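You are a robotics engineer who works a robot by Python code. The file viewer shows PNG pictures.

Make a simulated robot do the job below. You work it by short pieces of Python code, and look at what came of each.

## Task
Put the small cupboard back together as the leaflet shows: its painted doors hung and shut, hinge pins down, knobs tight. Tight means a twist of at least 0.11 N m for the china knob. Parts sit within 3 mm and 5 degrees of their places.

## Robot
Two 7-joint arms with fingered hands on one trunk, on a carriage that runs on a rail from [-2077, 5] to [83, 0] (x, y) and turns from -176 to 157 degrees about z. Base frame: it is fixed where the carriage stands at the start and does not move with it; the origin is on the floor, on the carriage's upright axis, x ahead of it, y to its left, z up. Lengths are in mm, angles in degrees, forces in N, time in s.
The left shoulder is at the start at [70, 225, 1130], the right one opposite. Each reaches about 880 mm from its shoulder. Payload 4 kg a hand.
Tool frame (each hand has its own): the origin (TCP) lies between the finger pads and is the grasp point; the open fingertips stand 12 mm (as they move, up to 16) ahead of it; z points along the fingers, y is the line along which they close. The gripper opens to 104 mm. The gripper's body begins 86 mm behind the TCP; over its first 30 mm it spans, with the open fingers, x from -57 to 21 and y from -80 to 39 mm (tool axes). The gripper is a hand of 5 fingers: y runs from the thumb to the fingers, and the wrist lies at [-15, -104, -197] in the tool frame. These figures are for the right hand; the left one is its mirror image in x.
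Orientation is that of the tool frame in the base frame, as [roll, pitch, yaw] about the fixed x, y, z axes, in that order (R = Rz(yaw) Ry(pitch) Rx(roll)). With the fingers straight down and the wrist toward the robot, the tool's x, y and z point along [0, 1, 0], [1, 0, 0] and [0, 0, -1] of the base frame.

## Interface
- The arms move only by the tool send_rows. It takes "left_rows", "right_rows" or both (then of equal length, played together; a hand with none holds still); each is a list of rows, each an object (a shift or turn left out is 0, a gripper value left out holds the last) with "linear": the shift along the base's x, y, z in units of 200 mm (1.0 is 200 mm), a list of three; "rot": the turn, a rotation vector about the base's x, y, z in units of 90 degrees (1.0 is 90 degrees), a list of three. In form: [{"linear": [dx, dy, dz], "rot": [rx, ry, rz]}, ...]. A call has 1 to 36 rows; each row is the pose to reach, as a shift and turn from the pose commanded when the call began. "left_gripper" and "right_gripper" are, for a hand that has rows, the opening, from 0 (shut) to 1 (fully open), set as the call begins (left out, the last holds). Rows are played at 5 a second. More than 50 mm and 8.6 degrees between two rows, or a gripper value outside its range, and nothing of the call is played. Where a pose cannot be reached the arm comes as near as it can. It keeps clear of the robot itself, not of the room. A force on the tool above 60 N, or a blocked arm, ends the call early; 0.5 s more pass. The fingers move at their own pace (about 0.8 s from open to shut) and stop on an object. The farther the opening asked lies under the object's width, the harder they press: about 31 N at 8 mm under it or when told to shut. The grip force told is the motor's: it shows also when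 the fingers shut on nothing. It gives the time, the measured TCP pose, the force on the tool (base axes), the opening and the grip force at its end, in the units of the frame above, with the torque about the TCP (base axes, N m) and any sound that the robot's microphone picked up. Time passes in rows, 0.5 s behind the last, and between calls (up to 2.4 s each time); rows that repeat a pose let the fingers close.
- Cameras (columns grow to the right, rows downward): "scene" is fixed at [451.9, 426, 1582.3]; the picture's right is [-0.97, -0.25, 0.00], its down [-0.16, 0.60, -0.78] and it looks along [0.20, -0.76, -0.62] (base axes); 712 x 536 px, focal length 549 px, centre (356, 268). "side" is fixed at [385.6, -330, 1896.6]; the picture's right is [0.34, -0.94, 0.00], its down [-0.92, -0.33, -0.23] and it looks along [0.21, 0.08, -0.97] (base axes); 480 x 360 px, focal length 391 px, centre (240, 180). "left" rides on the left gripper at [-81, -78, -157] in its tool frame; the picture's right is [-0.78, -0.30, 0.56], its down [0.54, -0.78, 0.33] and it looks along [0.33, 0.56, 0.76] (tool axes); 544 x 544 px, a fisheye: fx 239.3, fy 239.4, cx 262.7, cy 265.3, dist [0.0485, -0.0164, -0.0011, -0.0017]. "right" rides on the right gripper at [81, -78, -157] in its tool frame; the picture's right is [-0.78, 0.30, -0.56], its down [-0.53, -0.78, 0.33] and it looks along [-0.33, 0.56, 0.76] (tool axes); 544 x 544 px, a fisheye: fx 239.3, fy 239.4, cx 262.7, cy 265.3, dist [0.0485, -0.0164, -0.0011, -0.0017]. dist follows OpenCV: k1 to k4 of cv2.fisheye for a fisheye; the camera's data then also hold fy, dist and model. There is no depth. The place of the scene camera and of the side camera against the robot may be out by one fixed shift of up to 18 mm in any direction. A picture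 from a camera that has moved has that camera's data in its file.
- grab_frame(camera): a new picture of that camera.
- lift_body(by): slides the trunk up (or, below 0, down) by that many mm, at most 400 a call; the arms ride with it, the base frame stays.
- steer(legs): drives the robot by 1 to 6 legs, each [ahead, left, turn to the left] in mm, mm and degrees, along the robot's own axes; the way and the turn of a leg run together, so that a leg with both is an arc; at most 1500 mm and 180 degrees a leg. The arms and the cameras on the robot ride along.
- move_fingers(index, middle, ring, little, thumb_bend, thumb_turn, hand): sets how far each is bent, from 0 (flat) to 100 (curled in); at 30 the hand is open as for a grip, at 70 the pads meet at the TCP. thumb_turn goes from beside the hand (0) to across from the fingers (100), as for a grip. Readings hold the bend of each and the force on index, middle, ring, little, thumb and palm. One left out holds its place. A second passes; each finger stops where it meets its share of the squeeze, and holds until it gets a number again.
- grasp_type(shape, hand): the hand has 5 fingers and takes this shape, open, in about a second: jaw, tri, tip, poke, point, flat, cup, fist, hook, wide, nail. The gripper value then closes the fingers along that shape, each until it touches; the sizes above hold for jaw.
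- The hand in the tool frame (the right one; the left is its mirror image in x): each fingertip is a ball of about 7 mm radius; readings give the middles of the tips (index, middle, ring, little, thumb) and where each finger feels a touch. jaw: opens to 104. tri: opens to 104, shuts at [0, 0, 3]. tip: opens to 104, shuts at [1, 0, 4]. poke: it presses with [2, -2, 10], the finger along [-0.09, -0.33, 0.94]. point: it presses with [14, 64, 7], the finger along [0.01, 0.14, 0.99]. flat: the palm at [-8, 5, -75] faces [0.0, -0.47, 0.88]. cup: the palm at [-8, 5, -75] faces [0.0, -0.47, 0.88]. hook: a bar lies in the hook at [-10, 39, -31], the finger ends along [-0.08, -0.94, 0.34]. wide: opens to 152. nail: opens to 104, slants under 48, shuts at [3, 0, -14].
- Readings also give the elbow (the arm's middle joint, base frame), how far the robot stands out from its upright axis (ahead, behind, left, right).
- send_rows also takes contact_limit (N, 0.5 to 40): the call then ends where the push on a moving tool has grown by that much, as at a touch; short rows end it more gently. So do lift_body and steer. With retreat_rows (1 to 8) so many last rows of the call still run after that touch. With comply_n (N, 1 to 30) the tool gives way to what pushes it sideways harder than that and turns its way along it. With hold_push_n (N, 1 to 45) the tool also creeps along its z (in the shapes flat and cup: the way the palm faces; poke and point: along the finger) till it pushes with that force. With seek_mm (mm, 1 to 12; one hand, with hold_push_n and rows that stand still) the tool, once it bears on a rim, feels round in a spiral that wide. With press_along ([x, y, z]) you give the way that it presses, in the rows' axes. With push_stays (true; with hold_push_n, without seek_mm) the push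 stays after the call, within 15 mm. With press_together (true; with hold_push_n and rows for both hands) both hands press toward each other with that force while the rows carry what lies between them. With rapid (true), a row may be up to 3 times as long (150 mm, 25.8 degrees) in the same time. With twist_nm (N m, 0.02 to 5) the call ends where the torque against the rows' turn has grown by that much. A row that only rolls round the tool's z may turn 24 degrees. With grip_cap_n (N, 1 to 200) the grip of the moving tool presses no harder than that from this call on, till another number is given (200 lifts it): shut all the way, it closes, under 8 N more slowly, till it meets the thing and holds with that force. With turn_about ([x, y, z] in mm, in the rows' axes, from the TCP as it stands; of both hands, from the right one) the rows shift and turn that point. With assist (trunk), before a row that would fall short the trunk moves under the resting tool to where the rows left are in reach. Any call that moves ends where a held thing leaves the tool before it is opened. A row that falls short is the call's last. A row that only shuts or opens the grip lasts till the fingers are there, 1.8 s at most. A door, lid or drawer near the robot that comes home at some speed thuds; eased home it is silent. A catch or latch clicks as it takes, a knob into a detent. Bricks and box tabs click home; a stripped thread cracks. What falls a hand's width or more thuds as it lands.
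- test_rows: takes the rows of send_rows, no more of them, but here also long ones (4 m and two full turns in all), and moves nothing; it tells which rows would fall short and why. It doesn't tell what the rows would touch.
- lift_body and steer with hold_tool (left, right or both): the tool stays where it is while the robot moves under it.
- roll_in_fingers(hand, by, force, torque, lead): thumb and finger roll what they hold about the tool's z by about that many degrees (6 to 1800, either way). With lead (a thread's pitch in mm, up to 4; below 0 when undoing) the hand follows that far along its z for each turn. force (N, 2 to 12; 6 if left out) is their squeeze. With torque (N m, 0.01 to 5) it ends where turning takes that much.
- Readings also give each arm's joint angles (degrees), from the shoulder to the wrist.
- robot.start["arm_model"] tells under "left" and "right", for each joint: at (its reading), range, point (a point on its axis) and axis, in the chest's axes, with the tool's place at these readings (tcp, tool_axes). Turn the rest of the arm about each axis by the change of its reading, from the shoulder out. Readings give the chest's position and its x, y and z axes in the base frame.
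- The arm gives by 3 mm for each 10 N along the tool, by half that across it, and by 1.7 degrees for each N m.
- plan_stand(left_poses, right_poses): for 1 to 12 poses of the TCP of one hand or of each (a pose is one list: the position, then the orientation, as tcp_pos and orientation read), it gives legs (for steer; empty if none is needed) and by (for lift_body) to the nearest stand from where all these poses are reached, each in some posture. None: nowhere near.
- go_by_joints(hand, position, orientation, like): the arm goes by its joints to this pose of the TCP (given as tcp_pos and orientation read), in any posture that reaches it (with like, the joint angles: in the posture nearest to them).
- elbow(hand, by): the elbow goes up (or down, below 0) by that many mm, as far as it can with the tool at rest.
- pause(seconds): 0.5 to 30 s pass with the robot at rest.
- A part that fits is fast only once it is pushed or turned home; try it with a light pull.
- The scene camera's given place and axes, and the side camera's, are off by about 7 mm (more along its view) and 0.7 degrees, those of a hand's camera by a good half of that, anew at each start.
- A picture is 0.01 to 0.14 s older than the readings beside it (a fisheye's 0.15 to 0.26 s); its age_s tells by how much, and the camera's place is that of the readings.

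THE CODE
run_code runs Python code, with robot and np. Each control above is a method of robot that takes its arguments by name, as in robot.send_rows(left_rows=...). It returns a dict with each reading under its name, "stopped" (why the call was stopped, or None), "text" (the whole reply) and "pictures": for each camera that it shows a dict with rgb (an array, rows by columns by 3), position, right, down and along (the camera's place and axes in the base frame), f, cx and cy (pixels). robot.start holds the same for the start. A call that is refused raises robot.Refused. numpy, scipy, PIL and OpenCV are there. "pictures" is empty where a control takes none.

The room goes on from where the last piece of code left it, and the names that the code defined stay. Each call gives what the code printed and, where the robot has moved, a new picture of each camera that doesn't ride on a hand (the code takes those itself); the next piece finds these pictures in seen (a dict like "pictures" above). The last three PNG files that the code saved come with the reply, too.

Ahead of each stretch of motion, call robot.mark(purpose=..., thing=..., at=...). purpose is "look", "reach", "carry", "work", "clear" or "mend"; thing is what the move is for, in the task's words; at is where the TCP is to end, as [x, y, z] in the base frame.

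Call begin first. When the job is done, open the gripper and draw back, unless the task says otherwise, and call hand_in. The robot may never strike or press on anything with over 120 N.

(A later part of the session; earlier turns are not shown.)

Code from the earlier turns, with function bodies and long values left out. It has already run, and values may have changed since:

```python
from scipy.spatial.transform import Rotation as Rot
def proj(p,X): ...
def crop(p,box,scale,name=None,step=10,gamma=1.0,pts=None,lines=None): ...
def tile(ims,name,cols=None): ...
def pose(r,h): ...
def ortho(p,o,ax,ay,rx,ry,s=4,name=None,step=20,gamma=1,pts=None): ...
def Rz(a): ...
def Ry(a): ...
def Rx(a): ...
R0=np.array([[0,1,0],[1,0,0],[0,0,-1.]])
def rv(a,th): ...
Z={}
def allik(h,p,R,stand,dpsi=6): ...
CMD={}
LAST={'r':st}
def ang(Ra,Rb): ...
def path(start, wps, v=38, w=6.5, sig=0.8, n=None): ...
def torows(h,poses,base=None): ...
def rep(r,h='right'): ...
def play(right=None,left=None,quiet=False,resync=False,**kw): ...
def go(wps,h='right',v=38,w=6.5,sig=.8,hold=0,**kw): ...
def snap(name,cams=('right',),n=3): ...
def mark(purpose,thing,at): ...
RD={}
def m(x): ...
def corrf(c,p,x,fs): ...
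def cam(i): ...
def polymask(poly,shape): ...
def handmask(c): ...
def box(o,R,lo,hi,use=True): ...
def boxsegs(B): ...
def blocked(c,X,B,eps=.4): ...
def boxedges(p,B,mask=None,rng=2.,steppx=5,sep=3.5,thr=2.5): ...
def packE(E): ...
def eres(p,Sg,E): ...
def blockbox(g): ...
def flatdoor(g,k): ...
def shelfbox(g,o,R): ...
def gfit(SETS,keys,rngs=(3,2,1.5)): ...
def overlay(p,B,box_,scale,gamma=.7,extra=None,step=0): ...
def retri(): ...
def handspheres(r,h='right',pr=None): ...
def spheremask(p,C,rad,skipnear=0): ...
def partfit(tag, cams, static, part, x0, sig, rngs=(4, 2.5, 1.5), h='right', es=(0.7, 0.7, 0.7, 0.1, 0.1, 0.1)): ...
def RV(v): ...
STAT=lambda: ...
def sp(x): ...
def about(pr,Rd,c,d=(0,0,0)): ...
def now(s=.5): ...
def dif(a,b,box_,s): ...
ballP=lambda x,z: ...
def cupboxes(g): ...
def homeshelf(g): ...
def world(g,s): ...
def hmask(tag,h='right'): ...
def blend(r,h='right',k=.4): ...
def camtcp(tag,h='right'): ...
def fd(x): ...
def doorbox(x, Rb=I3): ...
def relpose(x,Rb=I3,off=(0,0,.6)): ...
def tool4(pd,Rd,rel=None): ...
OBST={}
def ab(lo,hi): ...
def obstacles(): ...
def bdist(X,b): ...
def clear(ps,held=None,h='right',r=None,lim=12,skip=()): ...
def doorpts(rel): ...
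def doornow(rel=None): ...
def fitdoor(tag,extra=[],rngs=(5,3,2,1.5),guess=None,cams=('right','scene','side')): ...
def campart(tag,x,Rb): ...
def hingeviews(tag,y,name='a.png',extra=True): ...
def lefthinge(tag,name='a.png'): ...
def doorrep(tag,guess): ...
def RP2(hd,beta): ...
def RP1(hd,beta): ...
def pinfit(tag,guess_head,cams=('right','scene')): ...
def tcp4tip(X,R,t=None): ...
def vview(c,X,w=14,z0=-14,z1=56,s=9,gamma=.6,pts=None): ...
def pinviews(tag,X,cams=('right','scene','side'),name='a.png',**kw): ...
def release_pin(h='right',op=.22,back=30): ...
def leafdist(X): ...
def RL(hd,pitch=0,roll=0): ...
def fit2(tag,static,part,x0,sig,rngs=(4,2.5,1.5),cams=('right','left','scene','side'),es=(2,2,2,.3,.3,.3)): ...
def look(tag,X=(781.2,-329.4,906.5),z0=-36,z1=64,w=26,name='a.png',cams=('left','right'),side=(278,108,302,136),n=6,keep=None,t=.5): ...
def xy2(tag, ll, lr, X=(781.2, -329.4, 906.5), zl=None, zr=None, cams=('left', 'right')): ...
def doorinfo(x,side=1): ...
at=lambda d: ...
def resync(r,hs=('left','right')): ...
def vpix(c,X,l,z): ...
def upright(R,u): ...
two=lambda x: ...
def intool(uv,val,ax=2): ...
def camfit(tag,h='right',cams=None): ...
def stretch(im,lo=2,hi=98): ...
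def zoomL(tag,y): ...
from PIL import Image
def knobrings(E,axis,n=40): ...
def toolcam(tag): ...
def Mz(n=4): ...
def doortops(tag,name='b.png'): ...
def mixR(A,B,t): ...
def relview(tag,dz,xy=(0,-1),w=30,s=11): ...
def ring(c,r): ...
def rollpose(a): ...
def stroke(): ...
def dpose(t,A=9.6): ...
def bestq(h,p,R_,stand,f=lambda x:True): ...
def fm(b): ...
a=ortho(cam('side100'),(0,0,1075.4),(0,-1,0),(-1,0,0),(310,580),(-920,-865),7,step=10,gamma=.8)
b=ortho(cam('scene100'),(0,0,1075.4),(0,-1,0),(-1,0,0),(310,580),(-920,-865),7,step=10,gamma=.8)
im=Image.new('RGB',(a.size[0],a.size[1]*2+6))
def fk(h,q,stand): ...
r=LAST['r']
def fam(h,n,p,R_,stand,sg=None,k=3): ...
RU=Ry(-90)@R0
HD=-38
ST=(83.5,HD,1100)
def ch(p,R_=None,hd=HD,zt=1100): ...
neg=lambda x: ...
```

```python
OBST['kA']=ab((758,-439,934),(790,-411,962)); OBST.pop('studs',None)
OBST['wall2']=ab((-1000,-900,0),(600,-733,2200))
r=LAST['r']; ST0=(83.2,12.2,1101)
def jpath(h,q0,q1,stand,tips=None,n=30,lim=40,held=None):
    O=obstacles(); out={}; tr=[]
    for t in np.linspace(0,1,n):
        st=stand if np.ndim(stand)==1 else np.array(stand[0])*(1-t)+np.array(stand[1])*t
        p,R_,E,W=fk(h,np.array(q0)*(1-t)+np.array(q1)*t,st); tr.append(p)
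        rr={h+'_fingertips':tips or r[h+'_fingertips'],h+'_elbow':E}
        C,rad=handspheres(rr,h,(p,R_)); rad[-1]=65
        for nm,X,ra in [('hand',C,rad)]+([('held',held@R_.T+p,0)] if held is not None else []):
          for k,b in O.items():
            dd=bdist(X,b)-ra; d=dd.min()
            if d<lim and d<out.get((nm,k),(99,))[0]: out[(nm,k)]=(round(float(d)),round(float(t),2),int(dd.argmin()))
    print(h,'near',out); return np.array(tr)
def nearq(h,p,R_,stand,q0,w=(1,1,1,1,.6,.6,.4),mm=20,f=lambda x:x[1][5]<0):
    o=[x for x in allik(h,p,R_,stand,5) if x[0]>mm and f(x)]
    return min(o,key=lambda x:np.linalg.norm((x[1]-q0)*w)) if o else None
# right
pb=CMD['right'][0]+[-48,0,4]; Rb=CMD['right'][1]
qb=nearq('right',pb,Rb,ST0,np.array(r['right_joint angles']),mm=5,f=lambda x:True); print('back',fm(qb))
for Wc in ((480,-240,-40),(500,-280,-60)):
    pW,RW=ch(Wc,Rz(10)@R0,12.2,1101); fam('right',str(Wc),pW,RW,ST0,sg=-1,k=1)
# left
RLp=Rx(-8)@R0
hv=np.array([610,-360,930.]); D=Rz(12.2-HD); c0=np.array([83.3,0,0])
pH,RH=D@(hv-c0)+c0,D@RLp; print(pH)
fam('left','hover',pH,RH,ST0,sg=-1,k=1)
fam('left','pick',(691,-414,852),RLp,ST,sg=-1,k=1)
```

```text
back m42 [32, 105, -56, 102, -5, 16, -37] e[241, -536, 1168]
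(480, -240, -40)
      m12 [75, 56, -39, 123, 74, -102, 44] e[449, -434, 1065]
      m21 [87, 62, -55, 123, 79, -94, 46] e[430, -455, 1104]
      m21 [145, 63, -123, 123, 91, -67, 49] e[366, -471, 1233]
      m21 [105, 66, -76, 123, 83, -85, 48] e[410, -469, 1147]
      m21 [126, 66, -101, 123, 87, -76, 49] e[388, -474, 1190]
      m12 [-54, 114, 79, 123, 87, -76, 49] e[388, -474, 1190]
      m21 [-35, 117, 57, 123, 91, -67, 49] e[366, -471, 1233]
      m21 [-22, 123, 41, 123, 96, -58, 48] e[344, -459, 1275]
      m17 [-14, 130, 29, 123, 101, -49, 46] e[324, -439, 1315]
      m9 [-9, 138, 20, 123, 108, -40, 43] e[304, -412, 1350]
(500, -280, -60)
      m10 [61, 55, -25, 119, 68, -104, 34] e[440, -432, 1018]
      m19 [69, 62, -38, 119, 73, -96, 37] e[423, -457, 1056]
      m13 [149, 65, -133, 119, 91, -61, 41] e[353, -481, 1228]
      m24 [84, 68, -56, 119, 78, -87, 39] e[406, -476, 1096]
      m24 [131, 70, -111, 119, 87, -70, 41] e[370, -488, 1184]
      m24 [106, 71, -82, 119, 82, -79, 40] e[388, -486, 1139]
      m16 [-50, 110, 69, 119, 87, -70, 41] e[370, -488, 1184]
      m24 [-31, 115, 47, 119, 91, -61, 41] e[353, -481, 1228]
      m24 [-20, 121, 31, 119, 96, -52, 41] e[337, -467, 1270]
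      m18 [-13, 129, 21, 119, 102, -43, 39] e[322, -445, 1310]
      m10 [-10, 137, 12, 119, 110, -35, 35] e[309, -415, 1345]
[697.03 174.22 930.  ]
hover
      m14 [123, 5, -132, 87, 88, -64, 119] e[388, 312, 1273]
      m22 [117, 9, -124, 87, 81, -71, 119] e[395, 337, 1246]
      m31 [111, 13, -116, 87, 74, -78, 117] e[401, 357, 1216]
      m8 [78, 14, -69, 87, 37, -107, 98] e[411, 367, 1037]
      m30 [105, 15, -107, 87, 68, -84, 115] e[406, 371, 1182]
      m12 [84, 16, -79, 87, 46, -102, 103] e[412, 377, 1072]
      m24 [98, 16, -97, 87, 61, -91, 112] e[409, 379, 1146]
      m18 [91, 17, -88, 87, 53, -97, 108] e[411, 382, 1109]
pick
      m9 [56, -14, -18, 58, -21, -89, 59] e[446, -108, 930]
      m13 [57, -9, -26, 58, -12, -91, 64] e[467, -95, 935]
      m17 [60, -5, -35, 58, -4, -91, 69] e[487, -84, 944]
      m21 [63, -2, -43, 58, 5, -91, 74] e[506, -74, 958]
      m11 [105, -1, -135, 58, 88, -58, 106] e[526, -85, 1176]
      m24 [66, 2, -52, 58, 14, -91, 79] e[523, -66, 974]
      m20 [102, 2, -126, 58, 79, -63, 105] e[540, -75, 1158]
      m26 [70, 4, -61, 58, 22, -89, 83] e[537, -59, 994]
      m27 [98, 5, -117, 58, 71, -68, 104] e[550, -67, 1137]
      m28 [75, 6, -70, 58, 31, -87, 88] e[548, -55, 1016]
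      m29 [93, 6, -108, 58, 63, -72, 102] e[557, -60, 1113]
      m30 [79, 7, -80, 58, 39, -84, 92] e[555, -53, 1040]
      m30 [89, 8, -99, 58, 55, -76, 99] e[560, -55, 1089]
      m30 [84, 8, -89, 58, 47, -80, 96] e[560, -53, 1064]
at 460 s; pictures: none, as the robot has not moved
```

```python
pW,RW=ch((500,-280,-60),Rz(10)@R0,12.2,1101)
qW=nearq('right',pW,RW,ST0,np.array([84,68,-56,119,78,-87,39]))[1]; print(qW.round(),pW.round())
tr=jpath('right',[28,98,-46,100,-20,17,-25],qW,ST0,tips=RD['88']['right_fingertips'],lim=45); print(tr[::4].round())
RH=D@Rz(-12)@RLp
qH=nearq('left',pH,RH,ST0,np.array([95,16,-92,87,55,-90,100]))[1]; print(qH.round())
tr=jpath('left',r['left_joint angles'],qH,ST0,lim=70); print(tr[::4].round())
jpath('left',qH,qH,(ST0,ST),lim=60); jpath('right',qW,qW,(ST0,ST),lim=140);
```

```text
[ 84.  68. -56. 119.  78. -87.  39.] [ 631. -168. 1041.]
right near {('hand', 'cup8'): (35, 0.0, 17), ('hand', 'rd'): (29, 0.17, 83), ('hand', 'ldoor'): (-13, 0.31, 83), ('hand', 'hll'): (29, 0.03, 16), ('hand', 'kB'): (40, 0.0, 82), ('hand', 'kA'): (9, 0.0, 82), ('hand', 'cup1'): (-13, 0.38, 15), ('hand', 'cup9'): (-14, 0.28, 13), ('hand', 'hlu'): (-14, 0.28, 13), ('hand', 'cup0'): (-2, 0.41, 47)}
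[[ 755. -385.  955.]
 [ 786. -380. 1002.]
 [ 801. -375. 1027.]
 [ 804. -357. 1035.]
 [ 792. -321. 1033.]
 [ 763. -271. 1029.]
 [ 715. -218. 1031.]
 [ 650. -176. 1038.]]
[ 92.  21. -89.  90.  55. -88.  99.]
left near {('hand', 'cup12'): (48, 0.66, 35), ('hand', 'table'): (36, 0.0, 88), ('hand', 'leaf'): (46, 0.66, 35)}
[[ 818. -141.  992.]
 [ 836.  -98. 1024.]
 [ 847.  -55. 1037.]
 [ 849.  -12. 1033.]
 [ 839.   31. 1015.]
 [ 815.   74.  988.]
 [ 773.  118.  959.]
 [ 714.  163.  935.]]
left near {('hand', 'block'): (50, 0.86, 35)}
right near {('hand', 'wall2'): (93, 0.66, 102)}
at 460 s; pictures: none, as the robot has not moved
```

```python
p0,Rr=CMD['right']
Rb=Rx(112)@RP1(0,8)
wps=[(p0+[-.3,0,0],Rr,.15),(p0+[-40,3,3],Rx(-10)@Rr,16,4),((625,-385,1005),Rb,38,6.5)]
ps=path(CMD['right'],wps)
print(robot.test_rows(right_rows=torows('right',ps))['text'][:200])
rr=dict(LAST['r']); rr['right_fingertips']=RD['95']['right_fingertips']
clear(ps[2:],r=rr,lim=14,skip=('kA',))
o=[x for x in allik('right',*ps[-1],ST0,5) if x[1][5]>0 and x[2][1]<-470 and 1090<x[2][2]<1260 and x[0]>5]
for x in sorted(o,key=lambda x:x[2][2])[::2]:
    print(fm(x)); qq=x[1].copy()
    tr=jpath('right',qq,qW,ST0,tips=RD['88']['right_fingertips'],lim=45)
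print(tr[::4].round())
```

```text
every row is in reach
right fingertips at the last pose, as now bent (base frame): [[628.0, -381.0, 998.0], [565.0, -384.0, 1009.0], [557.0, -371.0, 1016.0], [551.0, -361.0, 1023.0], [627.0, -388.0, 1
8 rows; near: {('hand', 'rd'): (7.9, 0, 83), ('hand', 'ldoor'): (8.3, 0, 83), ('hand', 'kB'): (-2.7, 0, 81)}
m15 [88, 118, -90, 128, -89, 29, 25] e[123, -537, 1106]
right near {}
m15 [70, 119, -79, 128, -84, 20, 23] e[128, -534, 1156]
right near {}
m15 [53, 122, -69, 128, -74, 11, 17] e[139, -524, 1204]
right near {('hand', 'cup0'): (42, 0.66, 17)}
m15 [39, 125, -62, 128, -20, 4, -34] e[155, -509, 1249]
right near {('hand', 'cup9'): (26, 0.59, 17), ('hand', 'hlu'): (25, 0.59, 17), ('hand', 'ldoor'): (39, 0.55, 17)}
[[ 625. -385. 1005.]
 [ 667. -393. 1036.]
 [ 695. -398. 1048.]
 [ 713. -388. 1043.]
 [ 720. -356. 1032.]
 [ 713. -304. 1023.]
 [ 688. -242. 1023.]
 [ 645. -181. 1036.]]
at 460 s; pictures: scene, side
```

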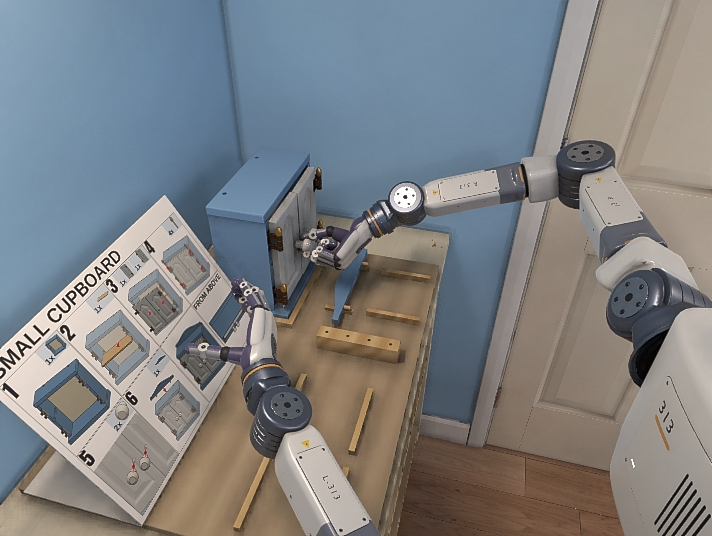

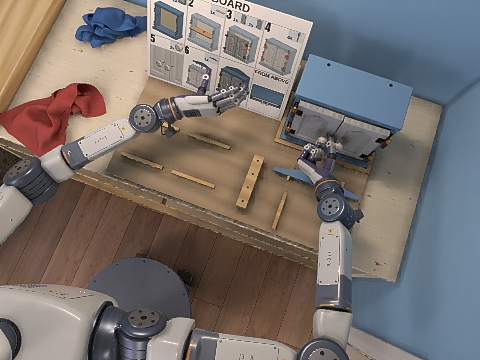

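```python
p0,Rr=CMD['right']
wps=[(p0+[-4,2,1],Rx(-14)@Rr,4,6),(p0+[-42,4,4],Rx(-20)@Rr,16,4),((625,-385,1005),Rb,38,6.5)]
ps=[CMD['right']]*2+path(CMD['right'],wps,sig=.6)
mark('clear','china knob on the left door',ps[-1][0])
r=play(right=ps,right_gripper=.34)
tr=jpath('right',r['right_joint angles'],qW,ST0,tips=r['right_fingertips'],lim=45)
snap('101',('side','scene'),n=8); doortops('101')
```

```text
t=464.1 right stopped: None tcp [ 623.8 -383.6 1005.1] cmd [ 625. -385. 1005.] rot err [ 0.1  0.1 -0.4] F [0.1, -0.5, 0.4] M [0.02, 0.02, -0.02] w 38.1 gf 0.1
   q [43.7, 124.1, -63.7, 128.6, -58.8, 6.0, 4.7] elbow [146.2, -514.3, 1233.8] ff [0.0, 0.1, 0.0, 0.0, 0.0, 0.0] tips [[0.1, 25.9, 4.3], [-8.9, -3.9, -47.5], [-25.0, -6.7, -56.1], [-35.7, -7.9, -61.4], [0.2, -26.0, 3.1]]
    right joints allow a turn about the tool's z of: [150.0, 0.0]
right near {('hand', 'hlu'): (22, 0.66, 17), ('hand', 'cup0'): (37, 0.62, 17), ('hand', 'ldoor'): (34, 0.62, 17), ('hand', 'cup1'): (40, 0.66, 17), ('hand', 'cup9'): (36, 0.69, 17)}
at 464 s; pictures: scene, side, b.png
```

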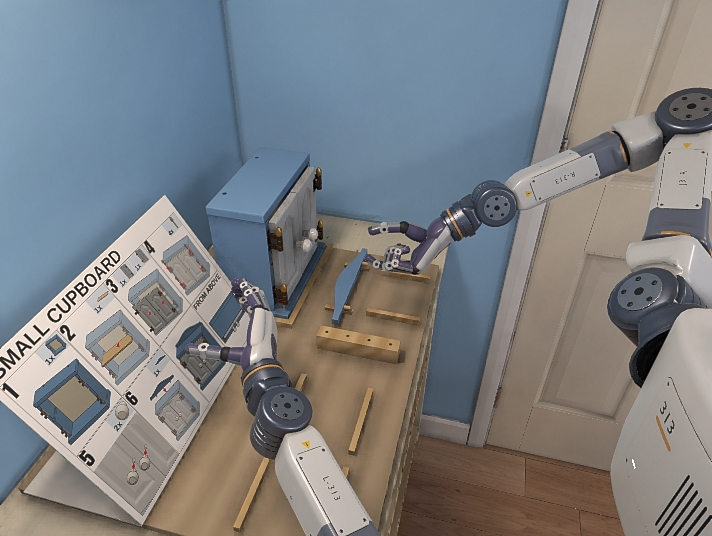

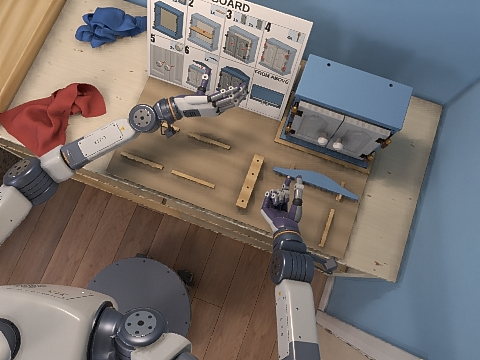

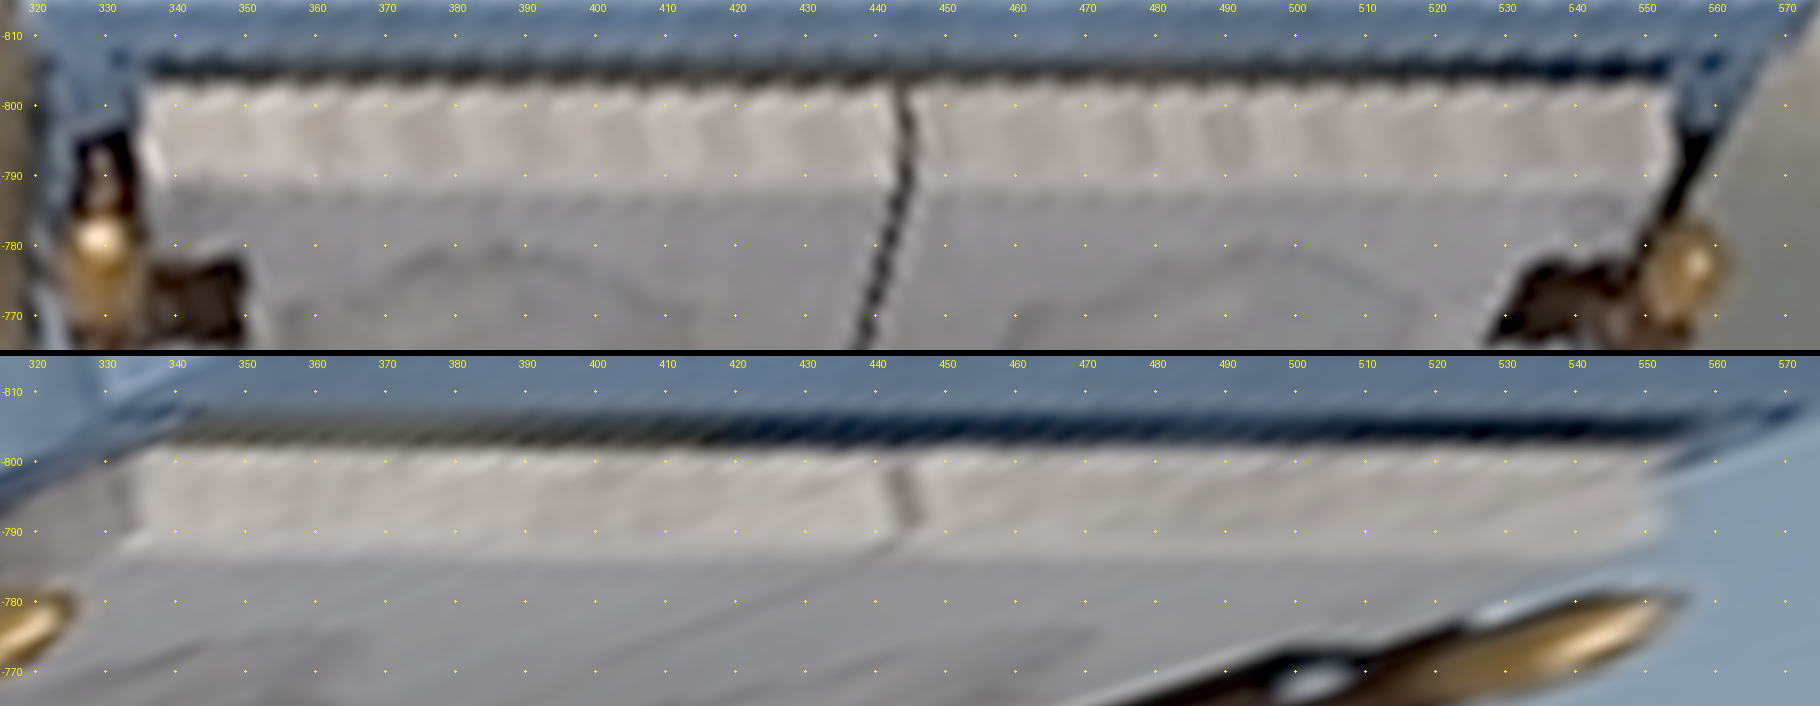

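```python
q0=np.array(r['right_joint angles'])
for Wc,yw in (((460,-280,-50),10),((470,-250,-30),15),((450,-300,-70),10)):
    pW,RW=ch(Wc,Rz(yw)@R0,12.2,1101)
    for ref in ([84,68,-56,119,78,-87,39],[110,70,-85,119,82,-79,40]):
        b=nearq('right',pW,RW,ST0,np.array(ref),mm=10); print(Wc,pW.round(),fm(b))
        tr=jpath('right',q0,b[1],ST0,tips=r['right_fingertips'],lim=70)
```

```text
(460, -280, -50) [ 592. -176. 1051.] m18 [83, 72, -52, 126, 82, -90, 41] e[387, -489, 1099]
right near {('hand', 'hlu'): (49, 0.66, 17), ('hand', 'cup0'): (61, 0.62, 17), ('hand', 'ldoor'): (60, 0.62, 17), ('hand', 'cup1'): (67, 0.62, 17), ('hand', 'cup9'): (61, 0.66, 17)}
(460, -280, -50) [ 592. -176. 1051.] m18 [111, 75, -84, 126, 86, -81, 42] e[365, -500, 1142]
right near {('hand', 'hlu'): (41, 0.62, 17), ('hand', 'ldoor'): (54, 0.59, 17), ('hand', 'cup9'): (50, 0.62, 17), ('hand', 'cup0'): (62, 0.59, 17), ('hand', 'cup1'): (64, 0.59, 17)}
(470, -250, -30) [ 596. -145. 1071.] m21 [90, 66, -56, 123, 84, -91, 40] e[414, -469, 1111]
right near {('hand', 'hlu'): (50, 0.62, 17), ('hand', 'cup0'): (53, 0.59, 17), ('hand', 'ldoor'): (60, 0.59, 17), ('hand', 'cup1'): (62, 0.62, 17), ('hand', 'cup9'): (64, 0.62, 17)}
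(470, -250, -30) [ 596. -145. 1071.] m21 [110, 69, -80, 123, 88, -82, 41] e[392, -481, 1153]
right near {('hand', 'hlu'): (40, 0.59, 17), ('hand', 'ldoor'): (51, 0.55, 17), ('hand', 'cup0'): (51, 0.59, 17), ('hand', 'cup9'): (53, 0.59, 17), ('hand', 'cup1'): (56, 0.59, 17)}
(450, -300, -70) [ 587. -198. 1031.] m16 [90, 79, -63, 128, 83, -82, 39] e[349, -511, 1110]
right near {('hand', 'hlu'): (50, 0.66, 17), ('hand', 'ldoor'): (61, 0.62, 17), ('hand', 'cup9'): (57, 0.66, 17)}
(450, -300, -70) [ 587. -198. 1031.] m16 [114, 80, -89, 128, 85, -78, 40] e[339, -514, 1133]
right near {('hand', 'hlu'): (48, 0.62, 17), ('hand', 'cup9'): (53, 0.62, 17), ('hand', 'ldoor'): (60, 0.59, 17)}
at 464 s; pictures: none, as the robot has not moved
```

```python
def rpy(R_): return Rot.from_matrix(R_).as_euler('xyz',degrees=True).tolist()
pW,RW=ch((460,-280,-50),Rz(10)@R0,12.2,1101); qW=nearq('right',pW,RW,ST0,np.array([83,72,-52,126,82,-90,41]),mm=10)[1]
mark('reach','crest',pW)
r=robot.go_by_joints(hand='right',position=pW.tolist(),orientation=rpy(RW),like=qW.tolist()); LAST['r']=r; CMD['right']=(pW,RW); rep(r,'right')
if not r['stopped']:
    mark('reach','crest',(691,-414,852))
    r=robot.go_by_joints(hand='left',position=pH.tolist(),orientation=rpy(RH),like=qH.tolist()); LAST['r']=r; CMD['left']=(pH,RH); rep(r,'left')
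    print(r['chest position'],r['robot x, y, heading'] if 'robot x, y, heading' in r else '')
    jpath('left',r['left_joint angles'],r['left_joint angles'],(ST0,ST),lim=60); jpath('right',r['right_joint angles'],r['right_joint angles'],(ST0,ST),lim=140);
```

```text
t=467.7 right stopped: None tcp [ 592.6 -175.8 1050.3] cmd [ 592.3 -176.5 1051. ] rot err [ 0.2 -0.  -0.3] F [0.4, 0.9, 0.4] M [-0.04, 0.0, 0.02] w 38.1 gf 0.0
   q [81.7, 71.0, -50.0, 125.8, 81.2, -90.5, 41.7] elbow [388.2, -487.8, 1095.2] ff [0.0, 0.0, 0.0, 0.0, 0.2, 0.0] tips [[0.1, 25.9, 4.3], [-8.9, -3.9, -47.5], [-25.0, -6.7, -56.1], [-35.7, -7.9, -61.4], [0.2, -26.0, 3.1]]
t=470.8 left stopped: None tcp [697.7 174.9 930.7] cmd [697.  174.2 930. ] rot err [ 0.  -0.   0.3] F [0.2, -0.2, 0.3] M [-0.01, 0.0, -0.01] w 103.7 gf 0.0
   q [89.6, 20.6, -85.7, 90.4, 52.1, -90.7, 97.3] elbow [403.2, 397.8, 1101.8] ff [0.0, 0.0, 0.1, 0.0, 0.1, 0.1] tips [[-5.7, 57.7, 2.8], [10.6, 59.5, 4.5], [28.4, 60.2, -0.3], [42.5, 57.2, -18.8], [-0.2, -58.9, 1.9]]
[83.6, -0.3, 1101.5] [83.8, 0.9, 12.4]
left near {('hand', 'block'): (50, 0.9, 35)}
right near {('hand', 'wall2'): (92, 0.62, 102)}
at 471 s; pictures: scene, side
```

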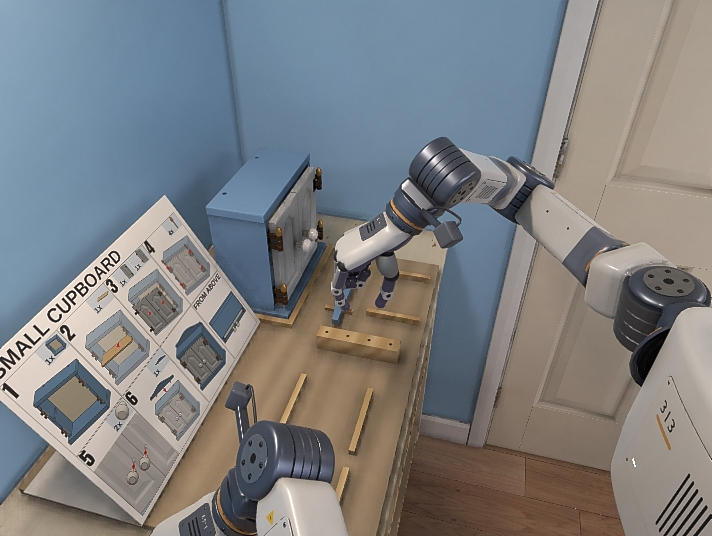

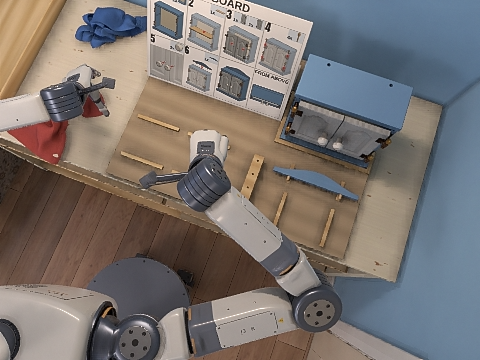

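```python
r=robot.grasp_type(shape='tri',hand='left')
r=robot.steer(legs=[[0,0,HD-12.4]]); LAST['r']=r
print(r['robot x, y, heading'],r['chest position'],r['stopped'])
old={h:CMD[h] for h in CMD}
resync(r); rep(r,'left'); rep(r,'right')
r=now(); RD['102']=r; snap('102',('left','side','scene'),n=8)
tile([ortho(cam(c+'102'),(0,0,853.5),(0,-1,0),(-1,0,0),(320,590),(-735,-635),3.5,step=10,gamma=.7) for c in ('left','side')],'a.png')
```

```text
[85.6, 3.5, -37.8] [83.9, 0.0, 1101.5] None
t=474.5 left stopped: None tcp [ 610.2 -357.4  929.9] cmd [ 610.2 -357.4  929.9] rot err [0. 0. 0.] F [-0.4, -0.1, -0.5] M [0.02, -0.02, -0.02] w 102.0 gf 0.0
   q [89.6, 20.5, -85.7, 90.4, 52.0, -90.7, 97.2] elbow [595.7, 12.8, 1102.2] ff [0.0, 0.1, 0.1, 0.0, 0.0, 0.0] tips [[-8.2, 57.5, 3.0], [9.0, 59.2, 4.3], [24.6, -6.9, -54.1], [36.1, -7.8, -61.0], [0.1, -61.1, 1.8]]
t=474.5 right stopped: None tcp [ 275.4 -503.1 1052.3] cmd [ 275.4 -503.1 1052.3] rot err [0. 0. 0.] F [-0.4, 0.3, 0.2] M [0.01, 0.02, 0.02] w 38.1 gf 0.0
   q [82.6, 71.3, -51.0, 125.8, 81.4, -90.1, 41.7] elbow [-98.3, -546.4, 1099.9] ff [0.1, 0.0, 0.0, 0.1, 0.0, 0.0] tips [[0.1, 25.9, 4.3], [-8.9, -3.9, -47.5], [-25.0, -6.7, -56.1], [-35.7, -7.9, -61.4], [0.2, -26.0, 3.1]]
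at 475 s; pictures: scene, side, a.png
```

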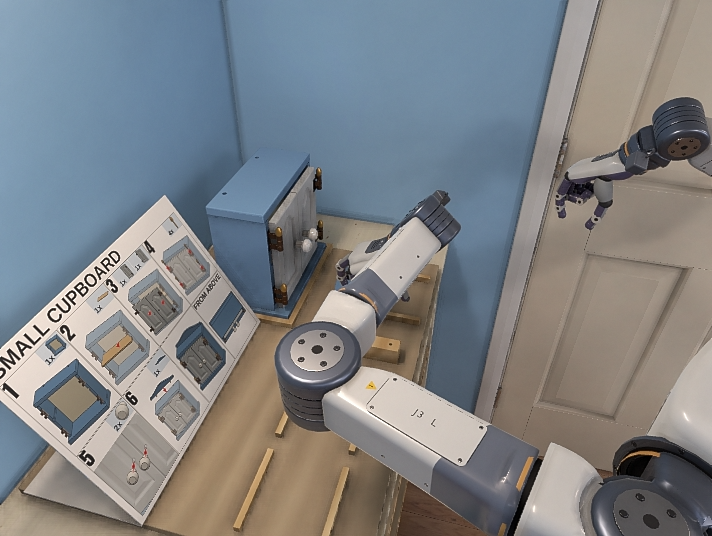

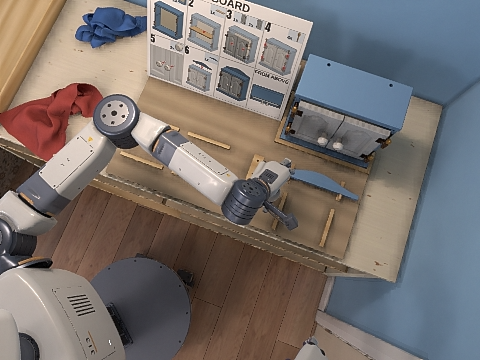

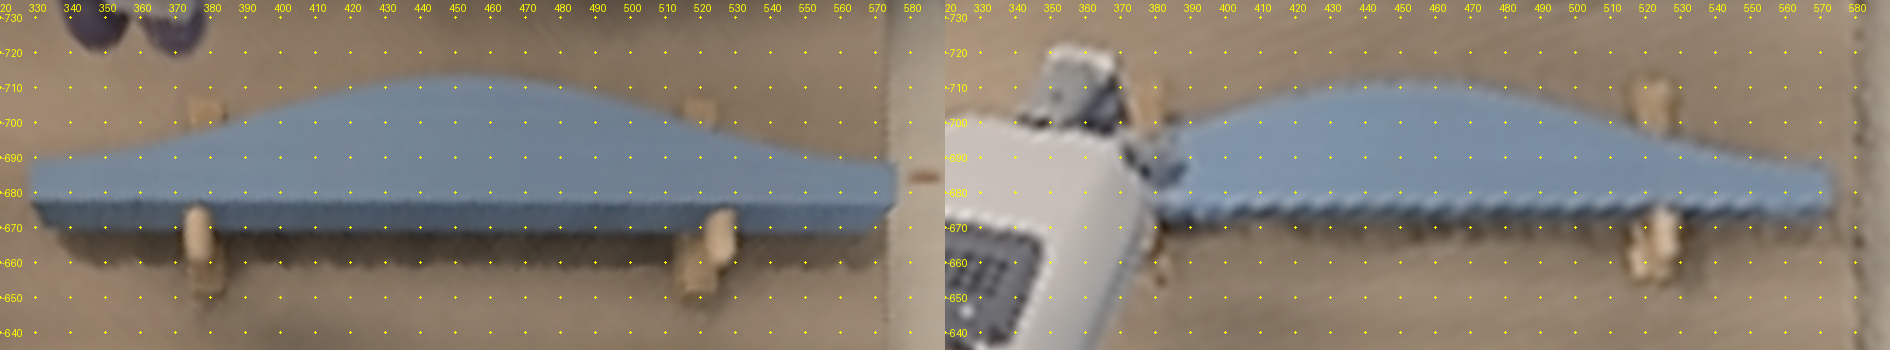

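```python
RLp=Rx(-3)@R0
pkL=np.array([691.5,-414,854.5])
wps=[((664,-402,890),RLp,30),(pkL+[-1,0,21],RLp,14)]
ps=path(CMD['left'],wps)
rr=dict(LAST['r']); rr['left_fingertips']=[[-8,33,4],[9,33,4],[24.6,-6.9,-54.1],[36.1,-7.8,-61.0],[0,-34,3]]
clear(ps+[(pkL,RLp)],h='left',r=rr,lim=25,skip=('table',))
t=robot.test_rows(left_rows=torows('left',ps+[(pkL,RLp)])); print(t['text'][:200])
if t['text'].startswith('every'):
    mark('reach','crest',pkL)
    r=play(left=ps,left_gripper=.5)
    r=now(); RD['103']=r; snap('103',('left','side','scene'),n=8)
    p,R_=pose(r,'left'); tips=np.array(r['left_fingertips'])@R_.T+p; print(tips.round(1))
    p=cam('left103'); u,v=proj(p,np.array([[690,-414,856.]]))[0].astype(int)
    crop(p,(u-90,v-70,u+90,v+70),6,name='b.png',step=20,gamma=.7,pts=tips[[0,1,4]])
    ortho(p,(0,0,856.5),(0,-1,0),(-1,0,0),(320,590),(-735,-635),7,step=10,gamma=.7,name='a.png')
```

```text
8 rows; near: {('hand', 'crest'): (-3.5, 7, 83), ('hand', 'battens'): (14.6, 7, 83), ('hand', 'kA'): (14.1, 6, 28), ('hand', 'cup5'): (24.3, 7, 34)}
every row is in reach
left fingertips at the last pose, as now bent (base frame): [[750.0, -423.0, 852.0], [751.0, -406.0, 850.0], [685.0, -387.0, 908.0], [684.0, -376.0, 914.0], [632.0, -415.0, 853.0
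t=476.8 left stopped: None tcp [ 691.9 -415.1  876.5] cmd [ 690.5 -414.   875.5] rot err [-0.   0.1  0.1] F [0.3, 0.3, 0.8] M [0.0, 0.02, 0.0] w 51.3 gf 0.0
   q [86.0, 4.0, -87.6, 52.4, 48.7, -84.9, 89.4] elbow [548.4, -69.4, 1077.3] ff [0.0, 0.0, 0.2, 0.1, 0.0, 0.0] tips [[-9.0, 32.8, 4.3], [9.5, 33.5, 3.1], [25.1, -6.6, -56.5], [37.3, -7.7, -62.4], [-0.5, -33.9, 3.4]]
    left joints allow a turn about the tool's z of: [110.0, -30.0]
[[ 724.6 -424.4  872.9]
 [ 725.3 -405.8  873.1]
 [ 685.2 -387.2  931.8]
 [ 684.  -374.7  937.1]
 [ 657.9 -415.9  873.3]]
at 477 s; pictures: scene, side, b.png, a.png
```

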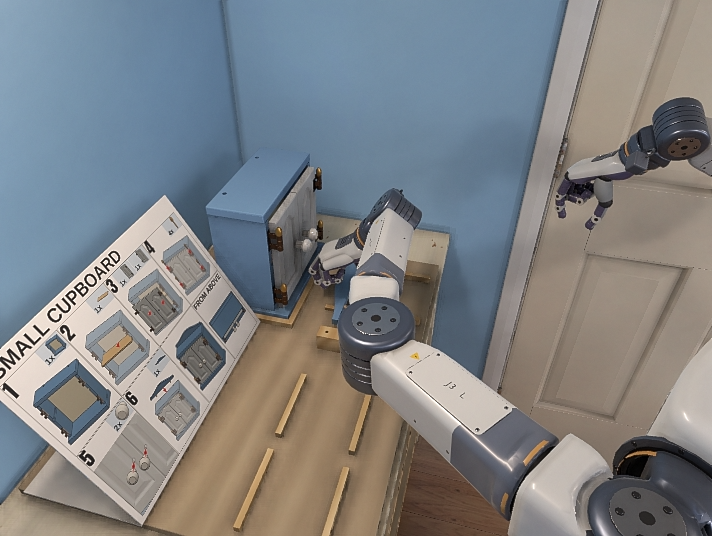

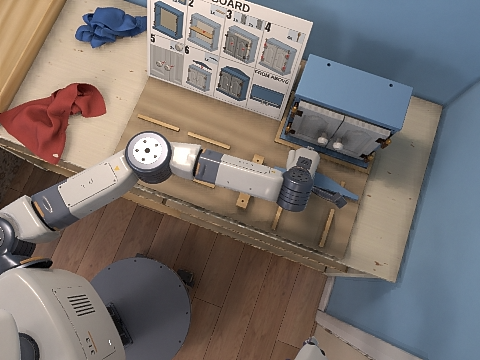

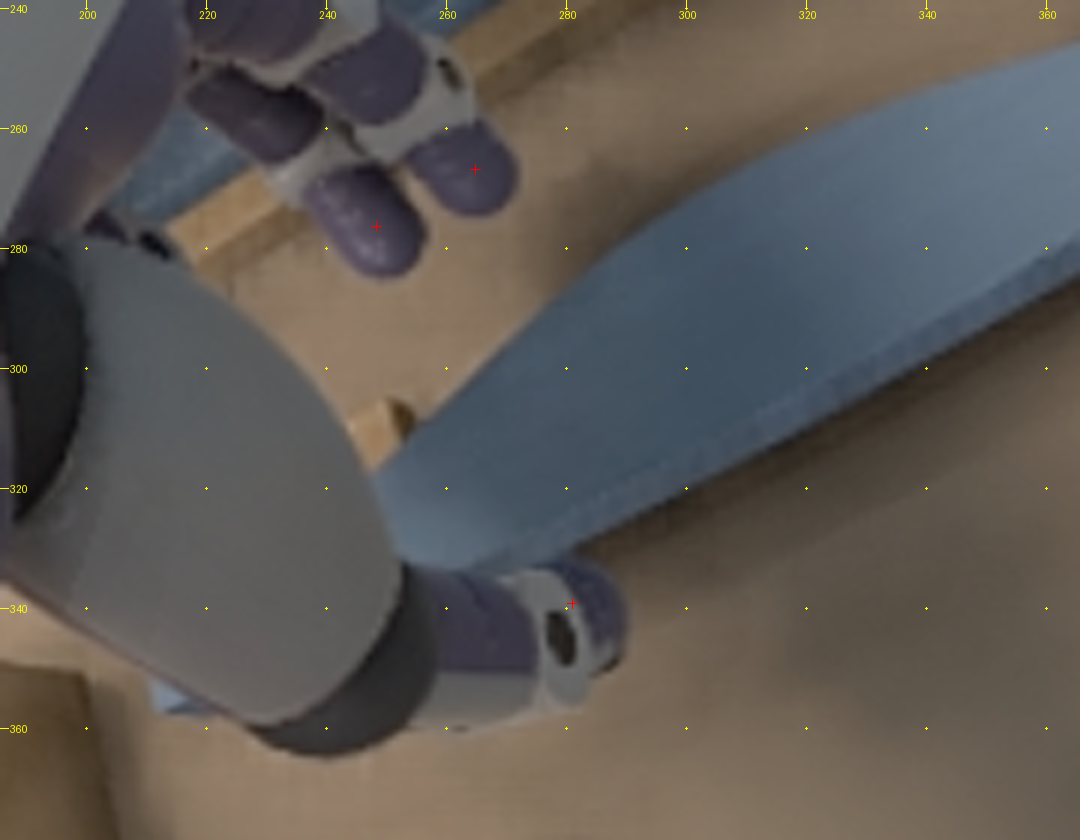

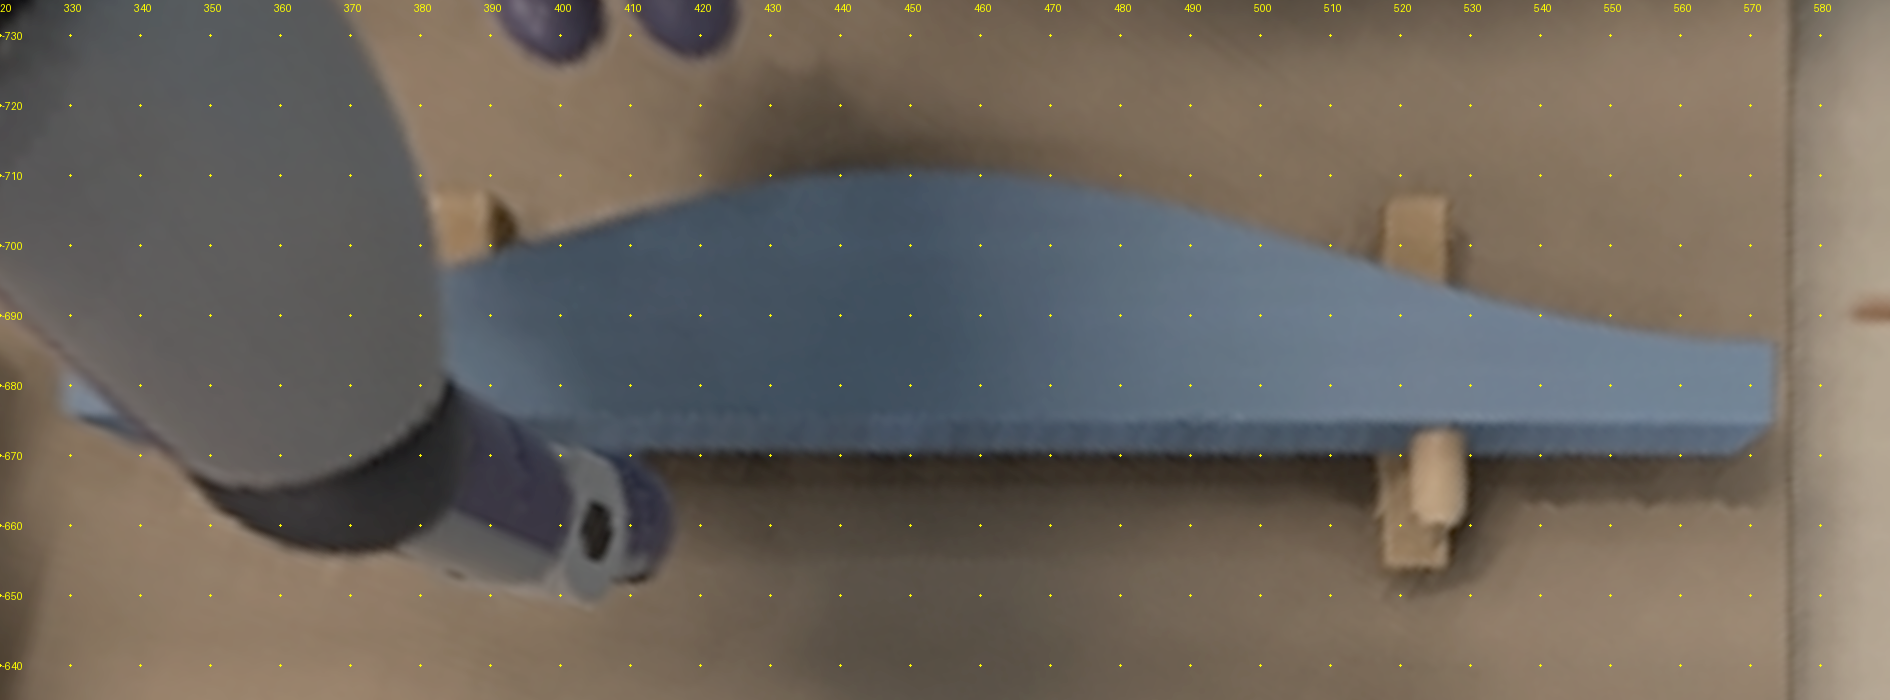

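```python
p0,Rl=CMD['left']
pk=p0+np.array([-1,0,-23])
r=go([(pk,Rl,10)],h='left',sig=.6)
r=play(left=[(pk,Rl)]*4,left_gripper=0,grip_cap_n=22)
r=now(); RD['104']=r; snap('104',('left',),n=6); rep(r,'left')
p,R_=pose(r,'left'); print((np.array([t for t in r['left_touch'] if t is not None])@R_.T+p).round(1))
ortho(cam('left104'),(0,0,856.5),(0,-1,0),(-1,0,0),(320,590),(-735,-635),7,step=10,gamma=.7,name='a.png');
```

```text
t=478.4 left stopped: None tcp [ 689.5 -416.4  852.8] cmd [ 689.5 -414.   852.5] rot err [ 0.  -0.   0.1] F [0.9, 0.3, -0.2] M [0.03, -0.01, 0.0] w 51.3 gf 0.0
   q [85.0, 3.6, -90.1, 51.9, 49.3, -82.7, 91.0] elbow [544.7, -73.9, 1067.9] ff [0.0, 0.0, 0.0, 0.0, 0.0, 0.0] tips [[-9.0, 32.8, 4.3], [9.5, 33.5, 3.1], [25.1, -6.6, -56.5], [37.3, -7.7, -62.4], [-0.5, -33.9, 3.4]]
    left joints allow a turn about the tool's z of: [110.0, -30.0]
t=480.5 left stopped: None tcp [ 689.4 -416.4  852.7] cmd [ 689.5 -414.   852.5] rot err [ 0.  -0.   0.1] F [0.0, 0.1, 0.1] M [0.02, -0.02, 0.02] w 26.3 gf 17.9
   q [85.0, 3.6, -90.1, 51.9, 49.3, -82.7, 91.0] elbow [544.7, -73.9, 1067.9] ff [7.0, 7.1, 0.0, 0.1, 14.6, 0.1] tips [[-8.0, 21.5, 4.1], [8.4, 17.9, 3.6], [25.2, -7.6, -59.4], [36.0, -8.0, -65.9], [0.4, -22.0, 3.7]]
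    left_touch: [[-9.2, 16.1, 4.5], [7.5, 11.8, 4.1], -, -, [-0.3, -16.0, 4.3]] | left joints allow a turn about the tool's z of: [110.0, -30.0]
t=481.0 left stopped: None tcp [ 689.4 -416.3  852.7] cmd [ 689.5 -414.   852.5] rot err [ 0.  -0.   0.1] F [1.0, -0.9, 0.6] M [-0.02, 0.0, 0.04] w 24.8 gf 19.6
   q [85.0, 3.6, -90.1, 51.9, 49.3, -82.7, 91.0] elbow [544.7, -73.9, 1067.9] ff [7.7, 9.0, 0.0, 0.1, 17.1, 0.0] tips [[-8.2, 21.1, 4.3], [8.4, 17.9, 3.6], [25.9, -6.9, -64.1], [36.1, -6.7, -69.0], [0.4, -22.0, 3.7]]
    left_touch: [[-8.7, 15.6, 4.2], [7.9, 11.6, 3.7], -, -, [1.1, -16.6, 3.2]]
[[ 705.  -425.2  849. ]
 [ 701.  -408.6  848.6]
 [ 672.8 -415.4  849.4]]
at 481 s; pictures: scene, side, a.png
```

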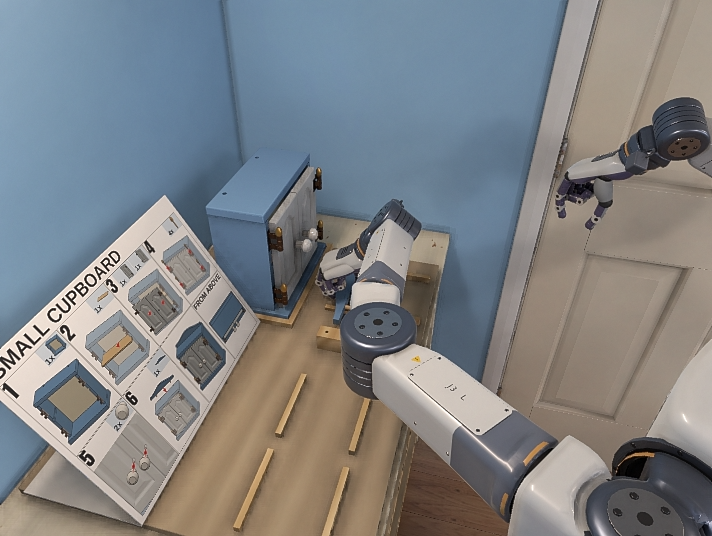

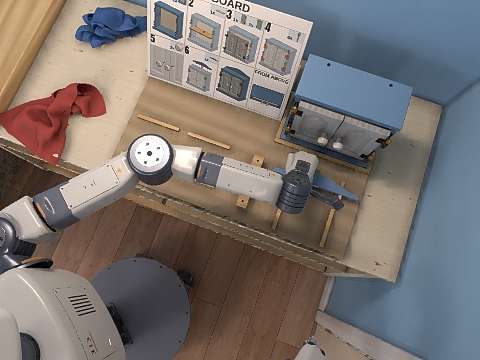

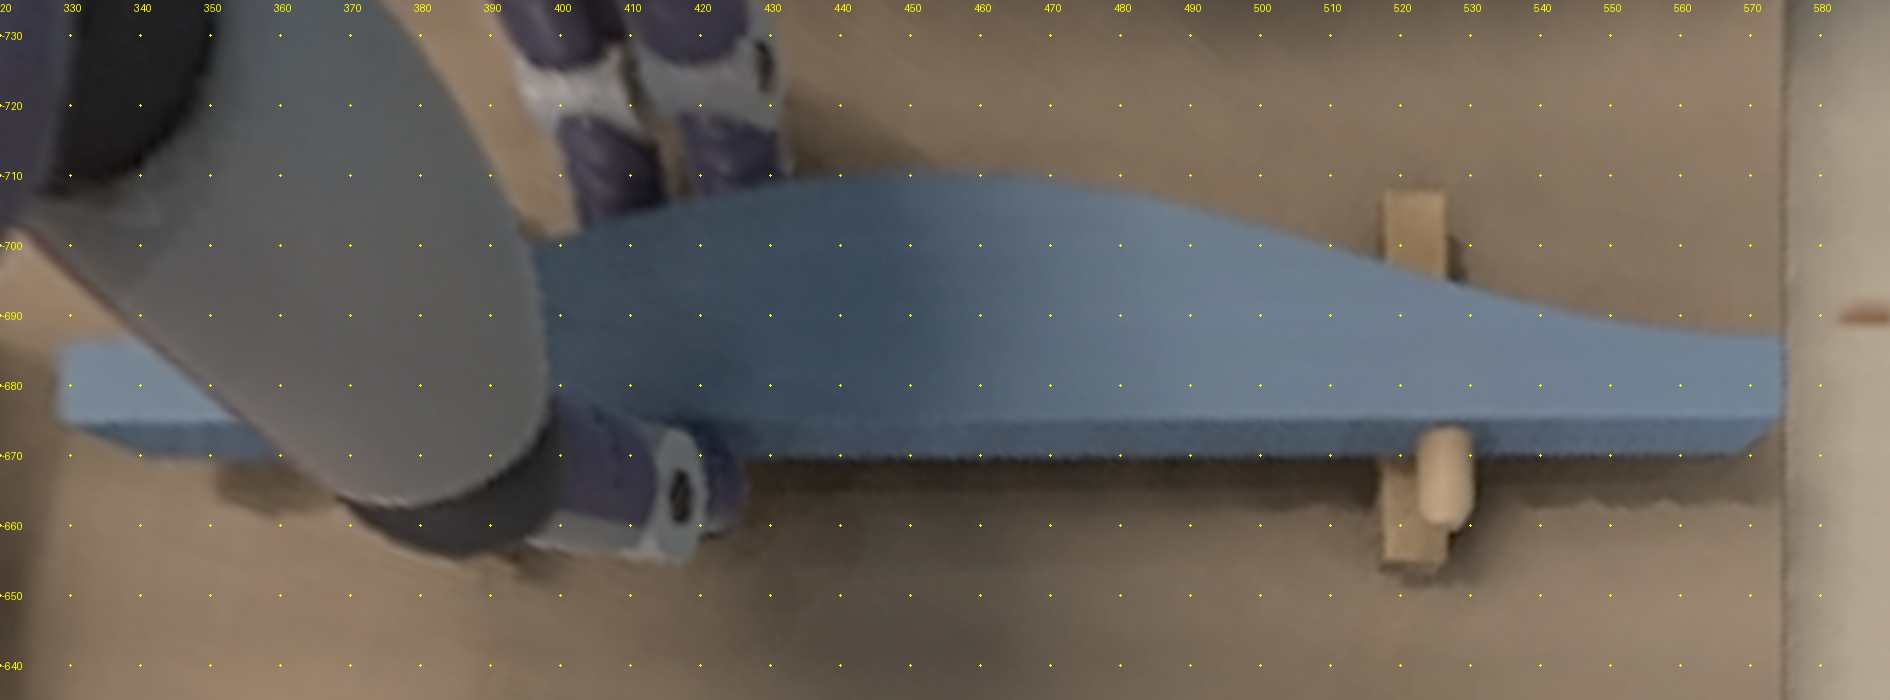

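```python
CL_=245.; CT=13.5; DL=13.; DR=3.9
def chgt(u): return 11.8+24.0*np.cos(np.pi*np.array(u)/CL_)**2
def crestlines():
    us=np.linspace(-CL_/2,CL_/2,41); L=[]
    for x in (-CT/2,CT/2):
        L.append(np.array([(x,us[0],0)]+[(x,u,chgt(u)) for u in us]+[(x,us[-1],0),(x,us[0],0)]))
    for u in (us[0],us[-1]):
        for z in (0,chgt(u)): L.append(np.array([(-CT/2,u,z),(CT/2,u,z)]))
    a=np.linspace(0,2*np.pi,20)
    for u in (-75,75):
        for z,rr in ((0,DR),(-DL+2,DR),(-DL,DR-1.2)): L.append(np.c_[rr*np.cos(a),u+rr*np.sin(a),0*a+z])
    return L
CLN=crestlines(); CPT=np.concatenate([np.concatenate([np.linspace(l[i],l[i+1],max(2,int(np.linalg.norm(l[i+1]-l[i])/8))) for i in range(len(l)-1)]) for l in CLN])
pL,RL_=pose(RD['104'],'left')
HL=(RL_.T@(np.array([674.8,-451.5,849.7])-pL),RL_.T@Ry(90))   # crest in the left tool frame
print(HL[0].round(1),HL[1].round(2))
heldL=CPT@HL[1].T+HL[0]
OBST.pop('crest',None)
p0,Rl=CMD['left']
Rh=Rz(-14)@Rl
wps=[(p0+[-3,0,22],Rl,9),((660,-398,895),Rl,22),((612,-362,925),Rh,30,4)]
ps=path(CMD['left'],wps)
clear(ps,heldL,h='left',lim=25,skip=('table',))
t=robot.test_rows(left_rows=torows('left',ps)); print(t['text'][:100])
mark('carry','crest',ps[-1][0])
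r=play(left=ps)
r=now(); RD['105']=r; snap('105',('left',),n=4)
def crestview(tag,c,X,scale=2.,box=None,gamma=.7):
    p=cam(c+tag); L=[l@X[1].T+X[0] for l in CLN]
    uv=proj(p,np.concatenate(L)); 
    if box is None:
        lo=np.maximum(uv.min(0)-14,0).astype(int); hi=np.minimum(uv.max(0)+14,p['rgb'].shape[1::-1]).astype(int); box=(lo[0],lo[1],hi[0],hi[1])
    return crop(p,box,scale,step=0,gamma=gamma,lines=L)
def held2base(H,pr): return (pr[0]+pr[1]@H[0],pr[1]@H[1])
crestview('105','left',held2base(HL,pose(r,'left')),4).save('a.png')
```

```text
[-35.  -14.7   4.8] [[ 0.05  1.   -0.  ]
 [ 0.    0.    1.  ]
 [ 1.   -0.05  0.  ]]
10 rows; near: {('hand', 'battens'): (24.2, 0, 83), ('held', 'block'): (23.0, 4, 197)}
every row is in reach
left fingertips at the last pose, as now bent (base frame): [[631.0, -377.0, 9
t=483.5 left stopped: None tcp [ 612.5 -362.2  925.1] cmd [ 612. -362.  925.] rot err [-0.3  0.1  0.1] F [0.2, -0.5, -0.6] M [0.03, -0.01, 0.01] w 23.3 gf 22.3
   q [89.2, 18.0, -86.0, 86.7, 51.9, -91.9, 91.8] elbow [590.1, -0.5, 1098.2] ff [9.7, 10.3, 0.1, 0.0, 20.5, 0.0] tips [[-8.2, 21.1, 4.3], [9.2, 15.7, 3.8], [25.4, -5.3, -65.9], [37.1, -5.9, -71.1], [-0.2, -21.3, 2.7]]
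    left_touch: [[-8.6, 16.4, 4.3], [8.7, 11.7, 3.8], -, -, [0.1, -17.5, 3.5]] | left joints allow a turn about the tool's z of: [160.0, -90.0]
at 484 s; pictures: scene, side, a.png
```

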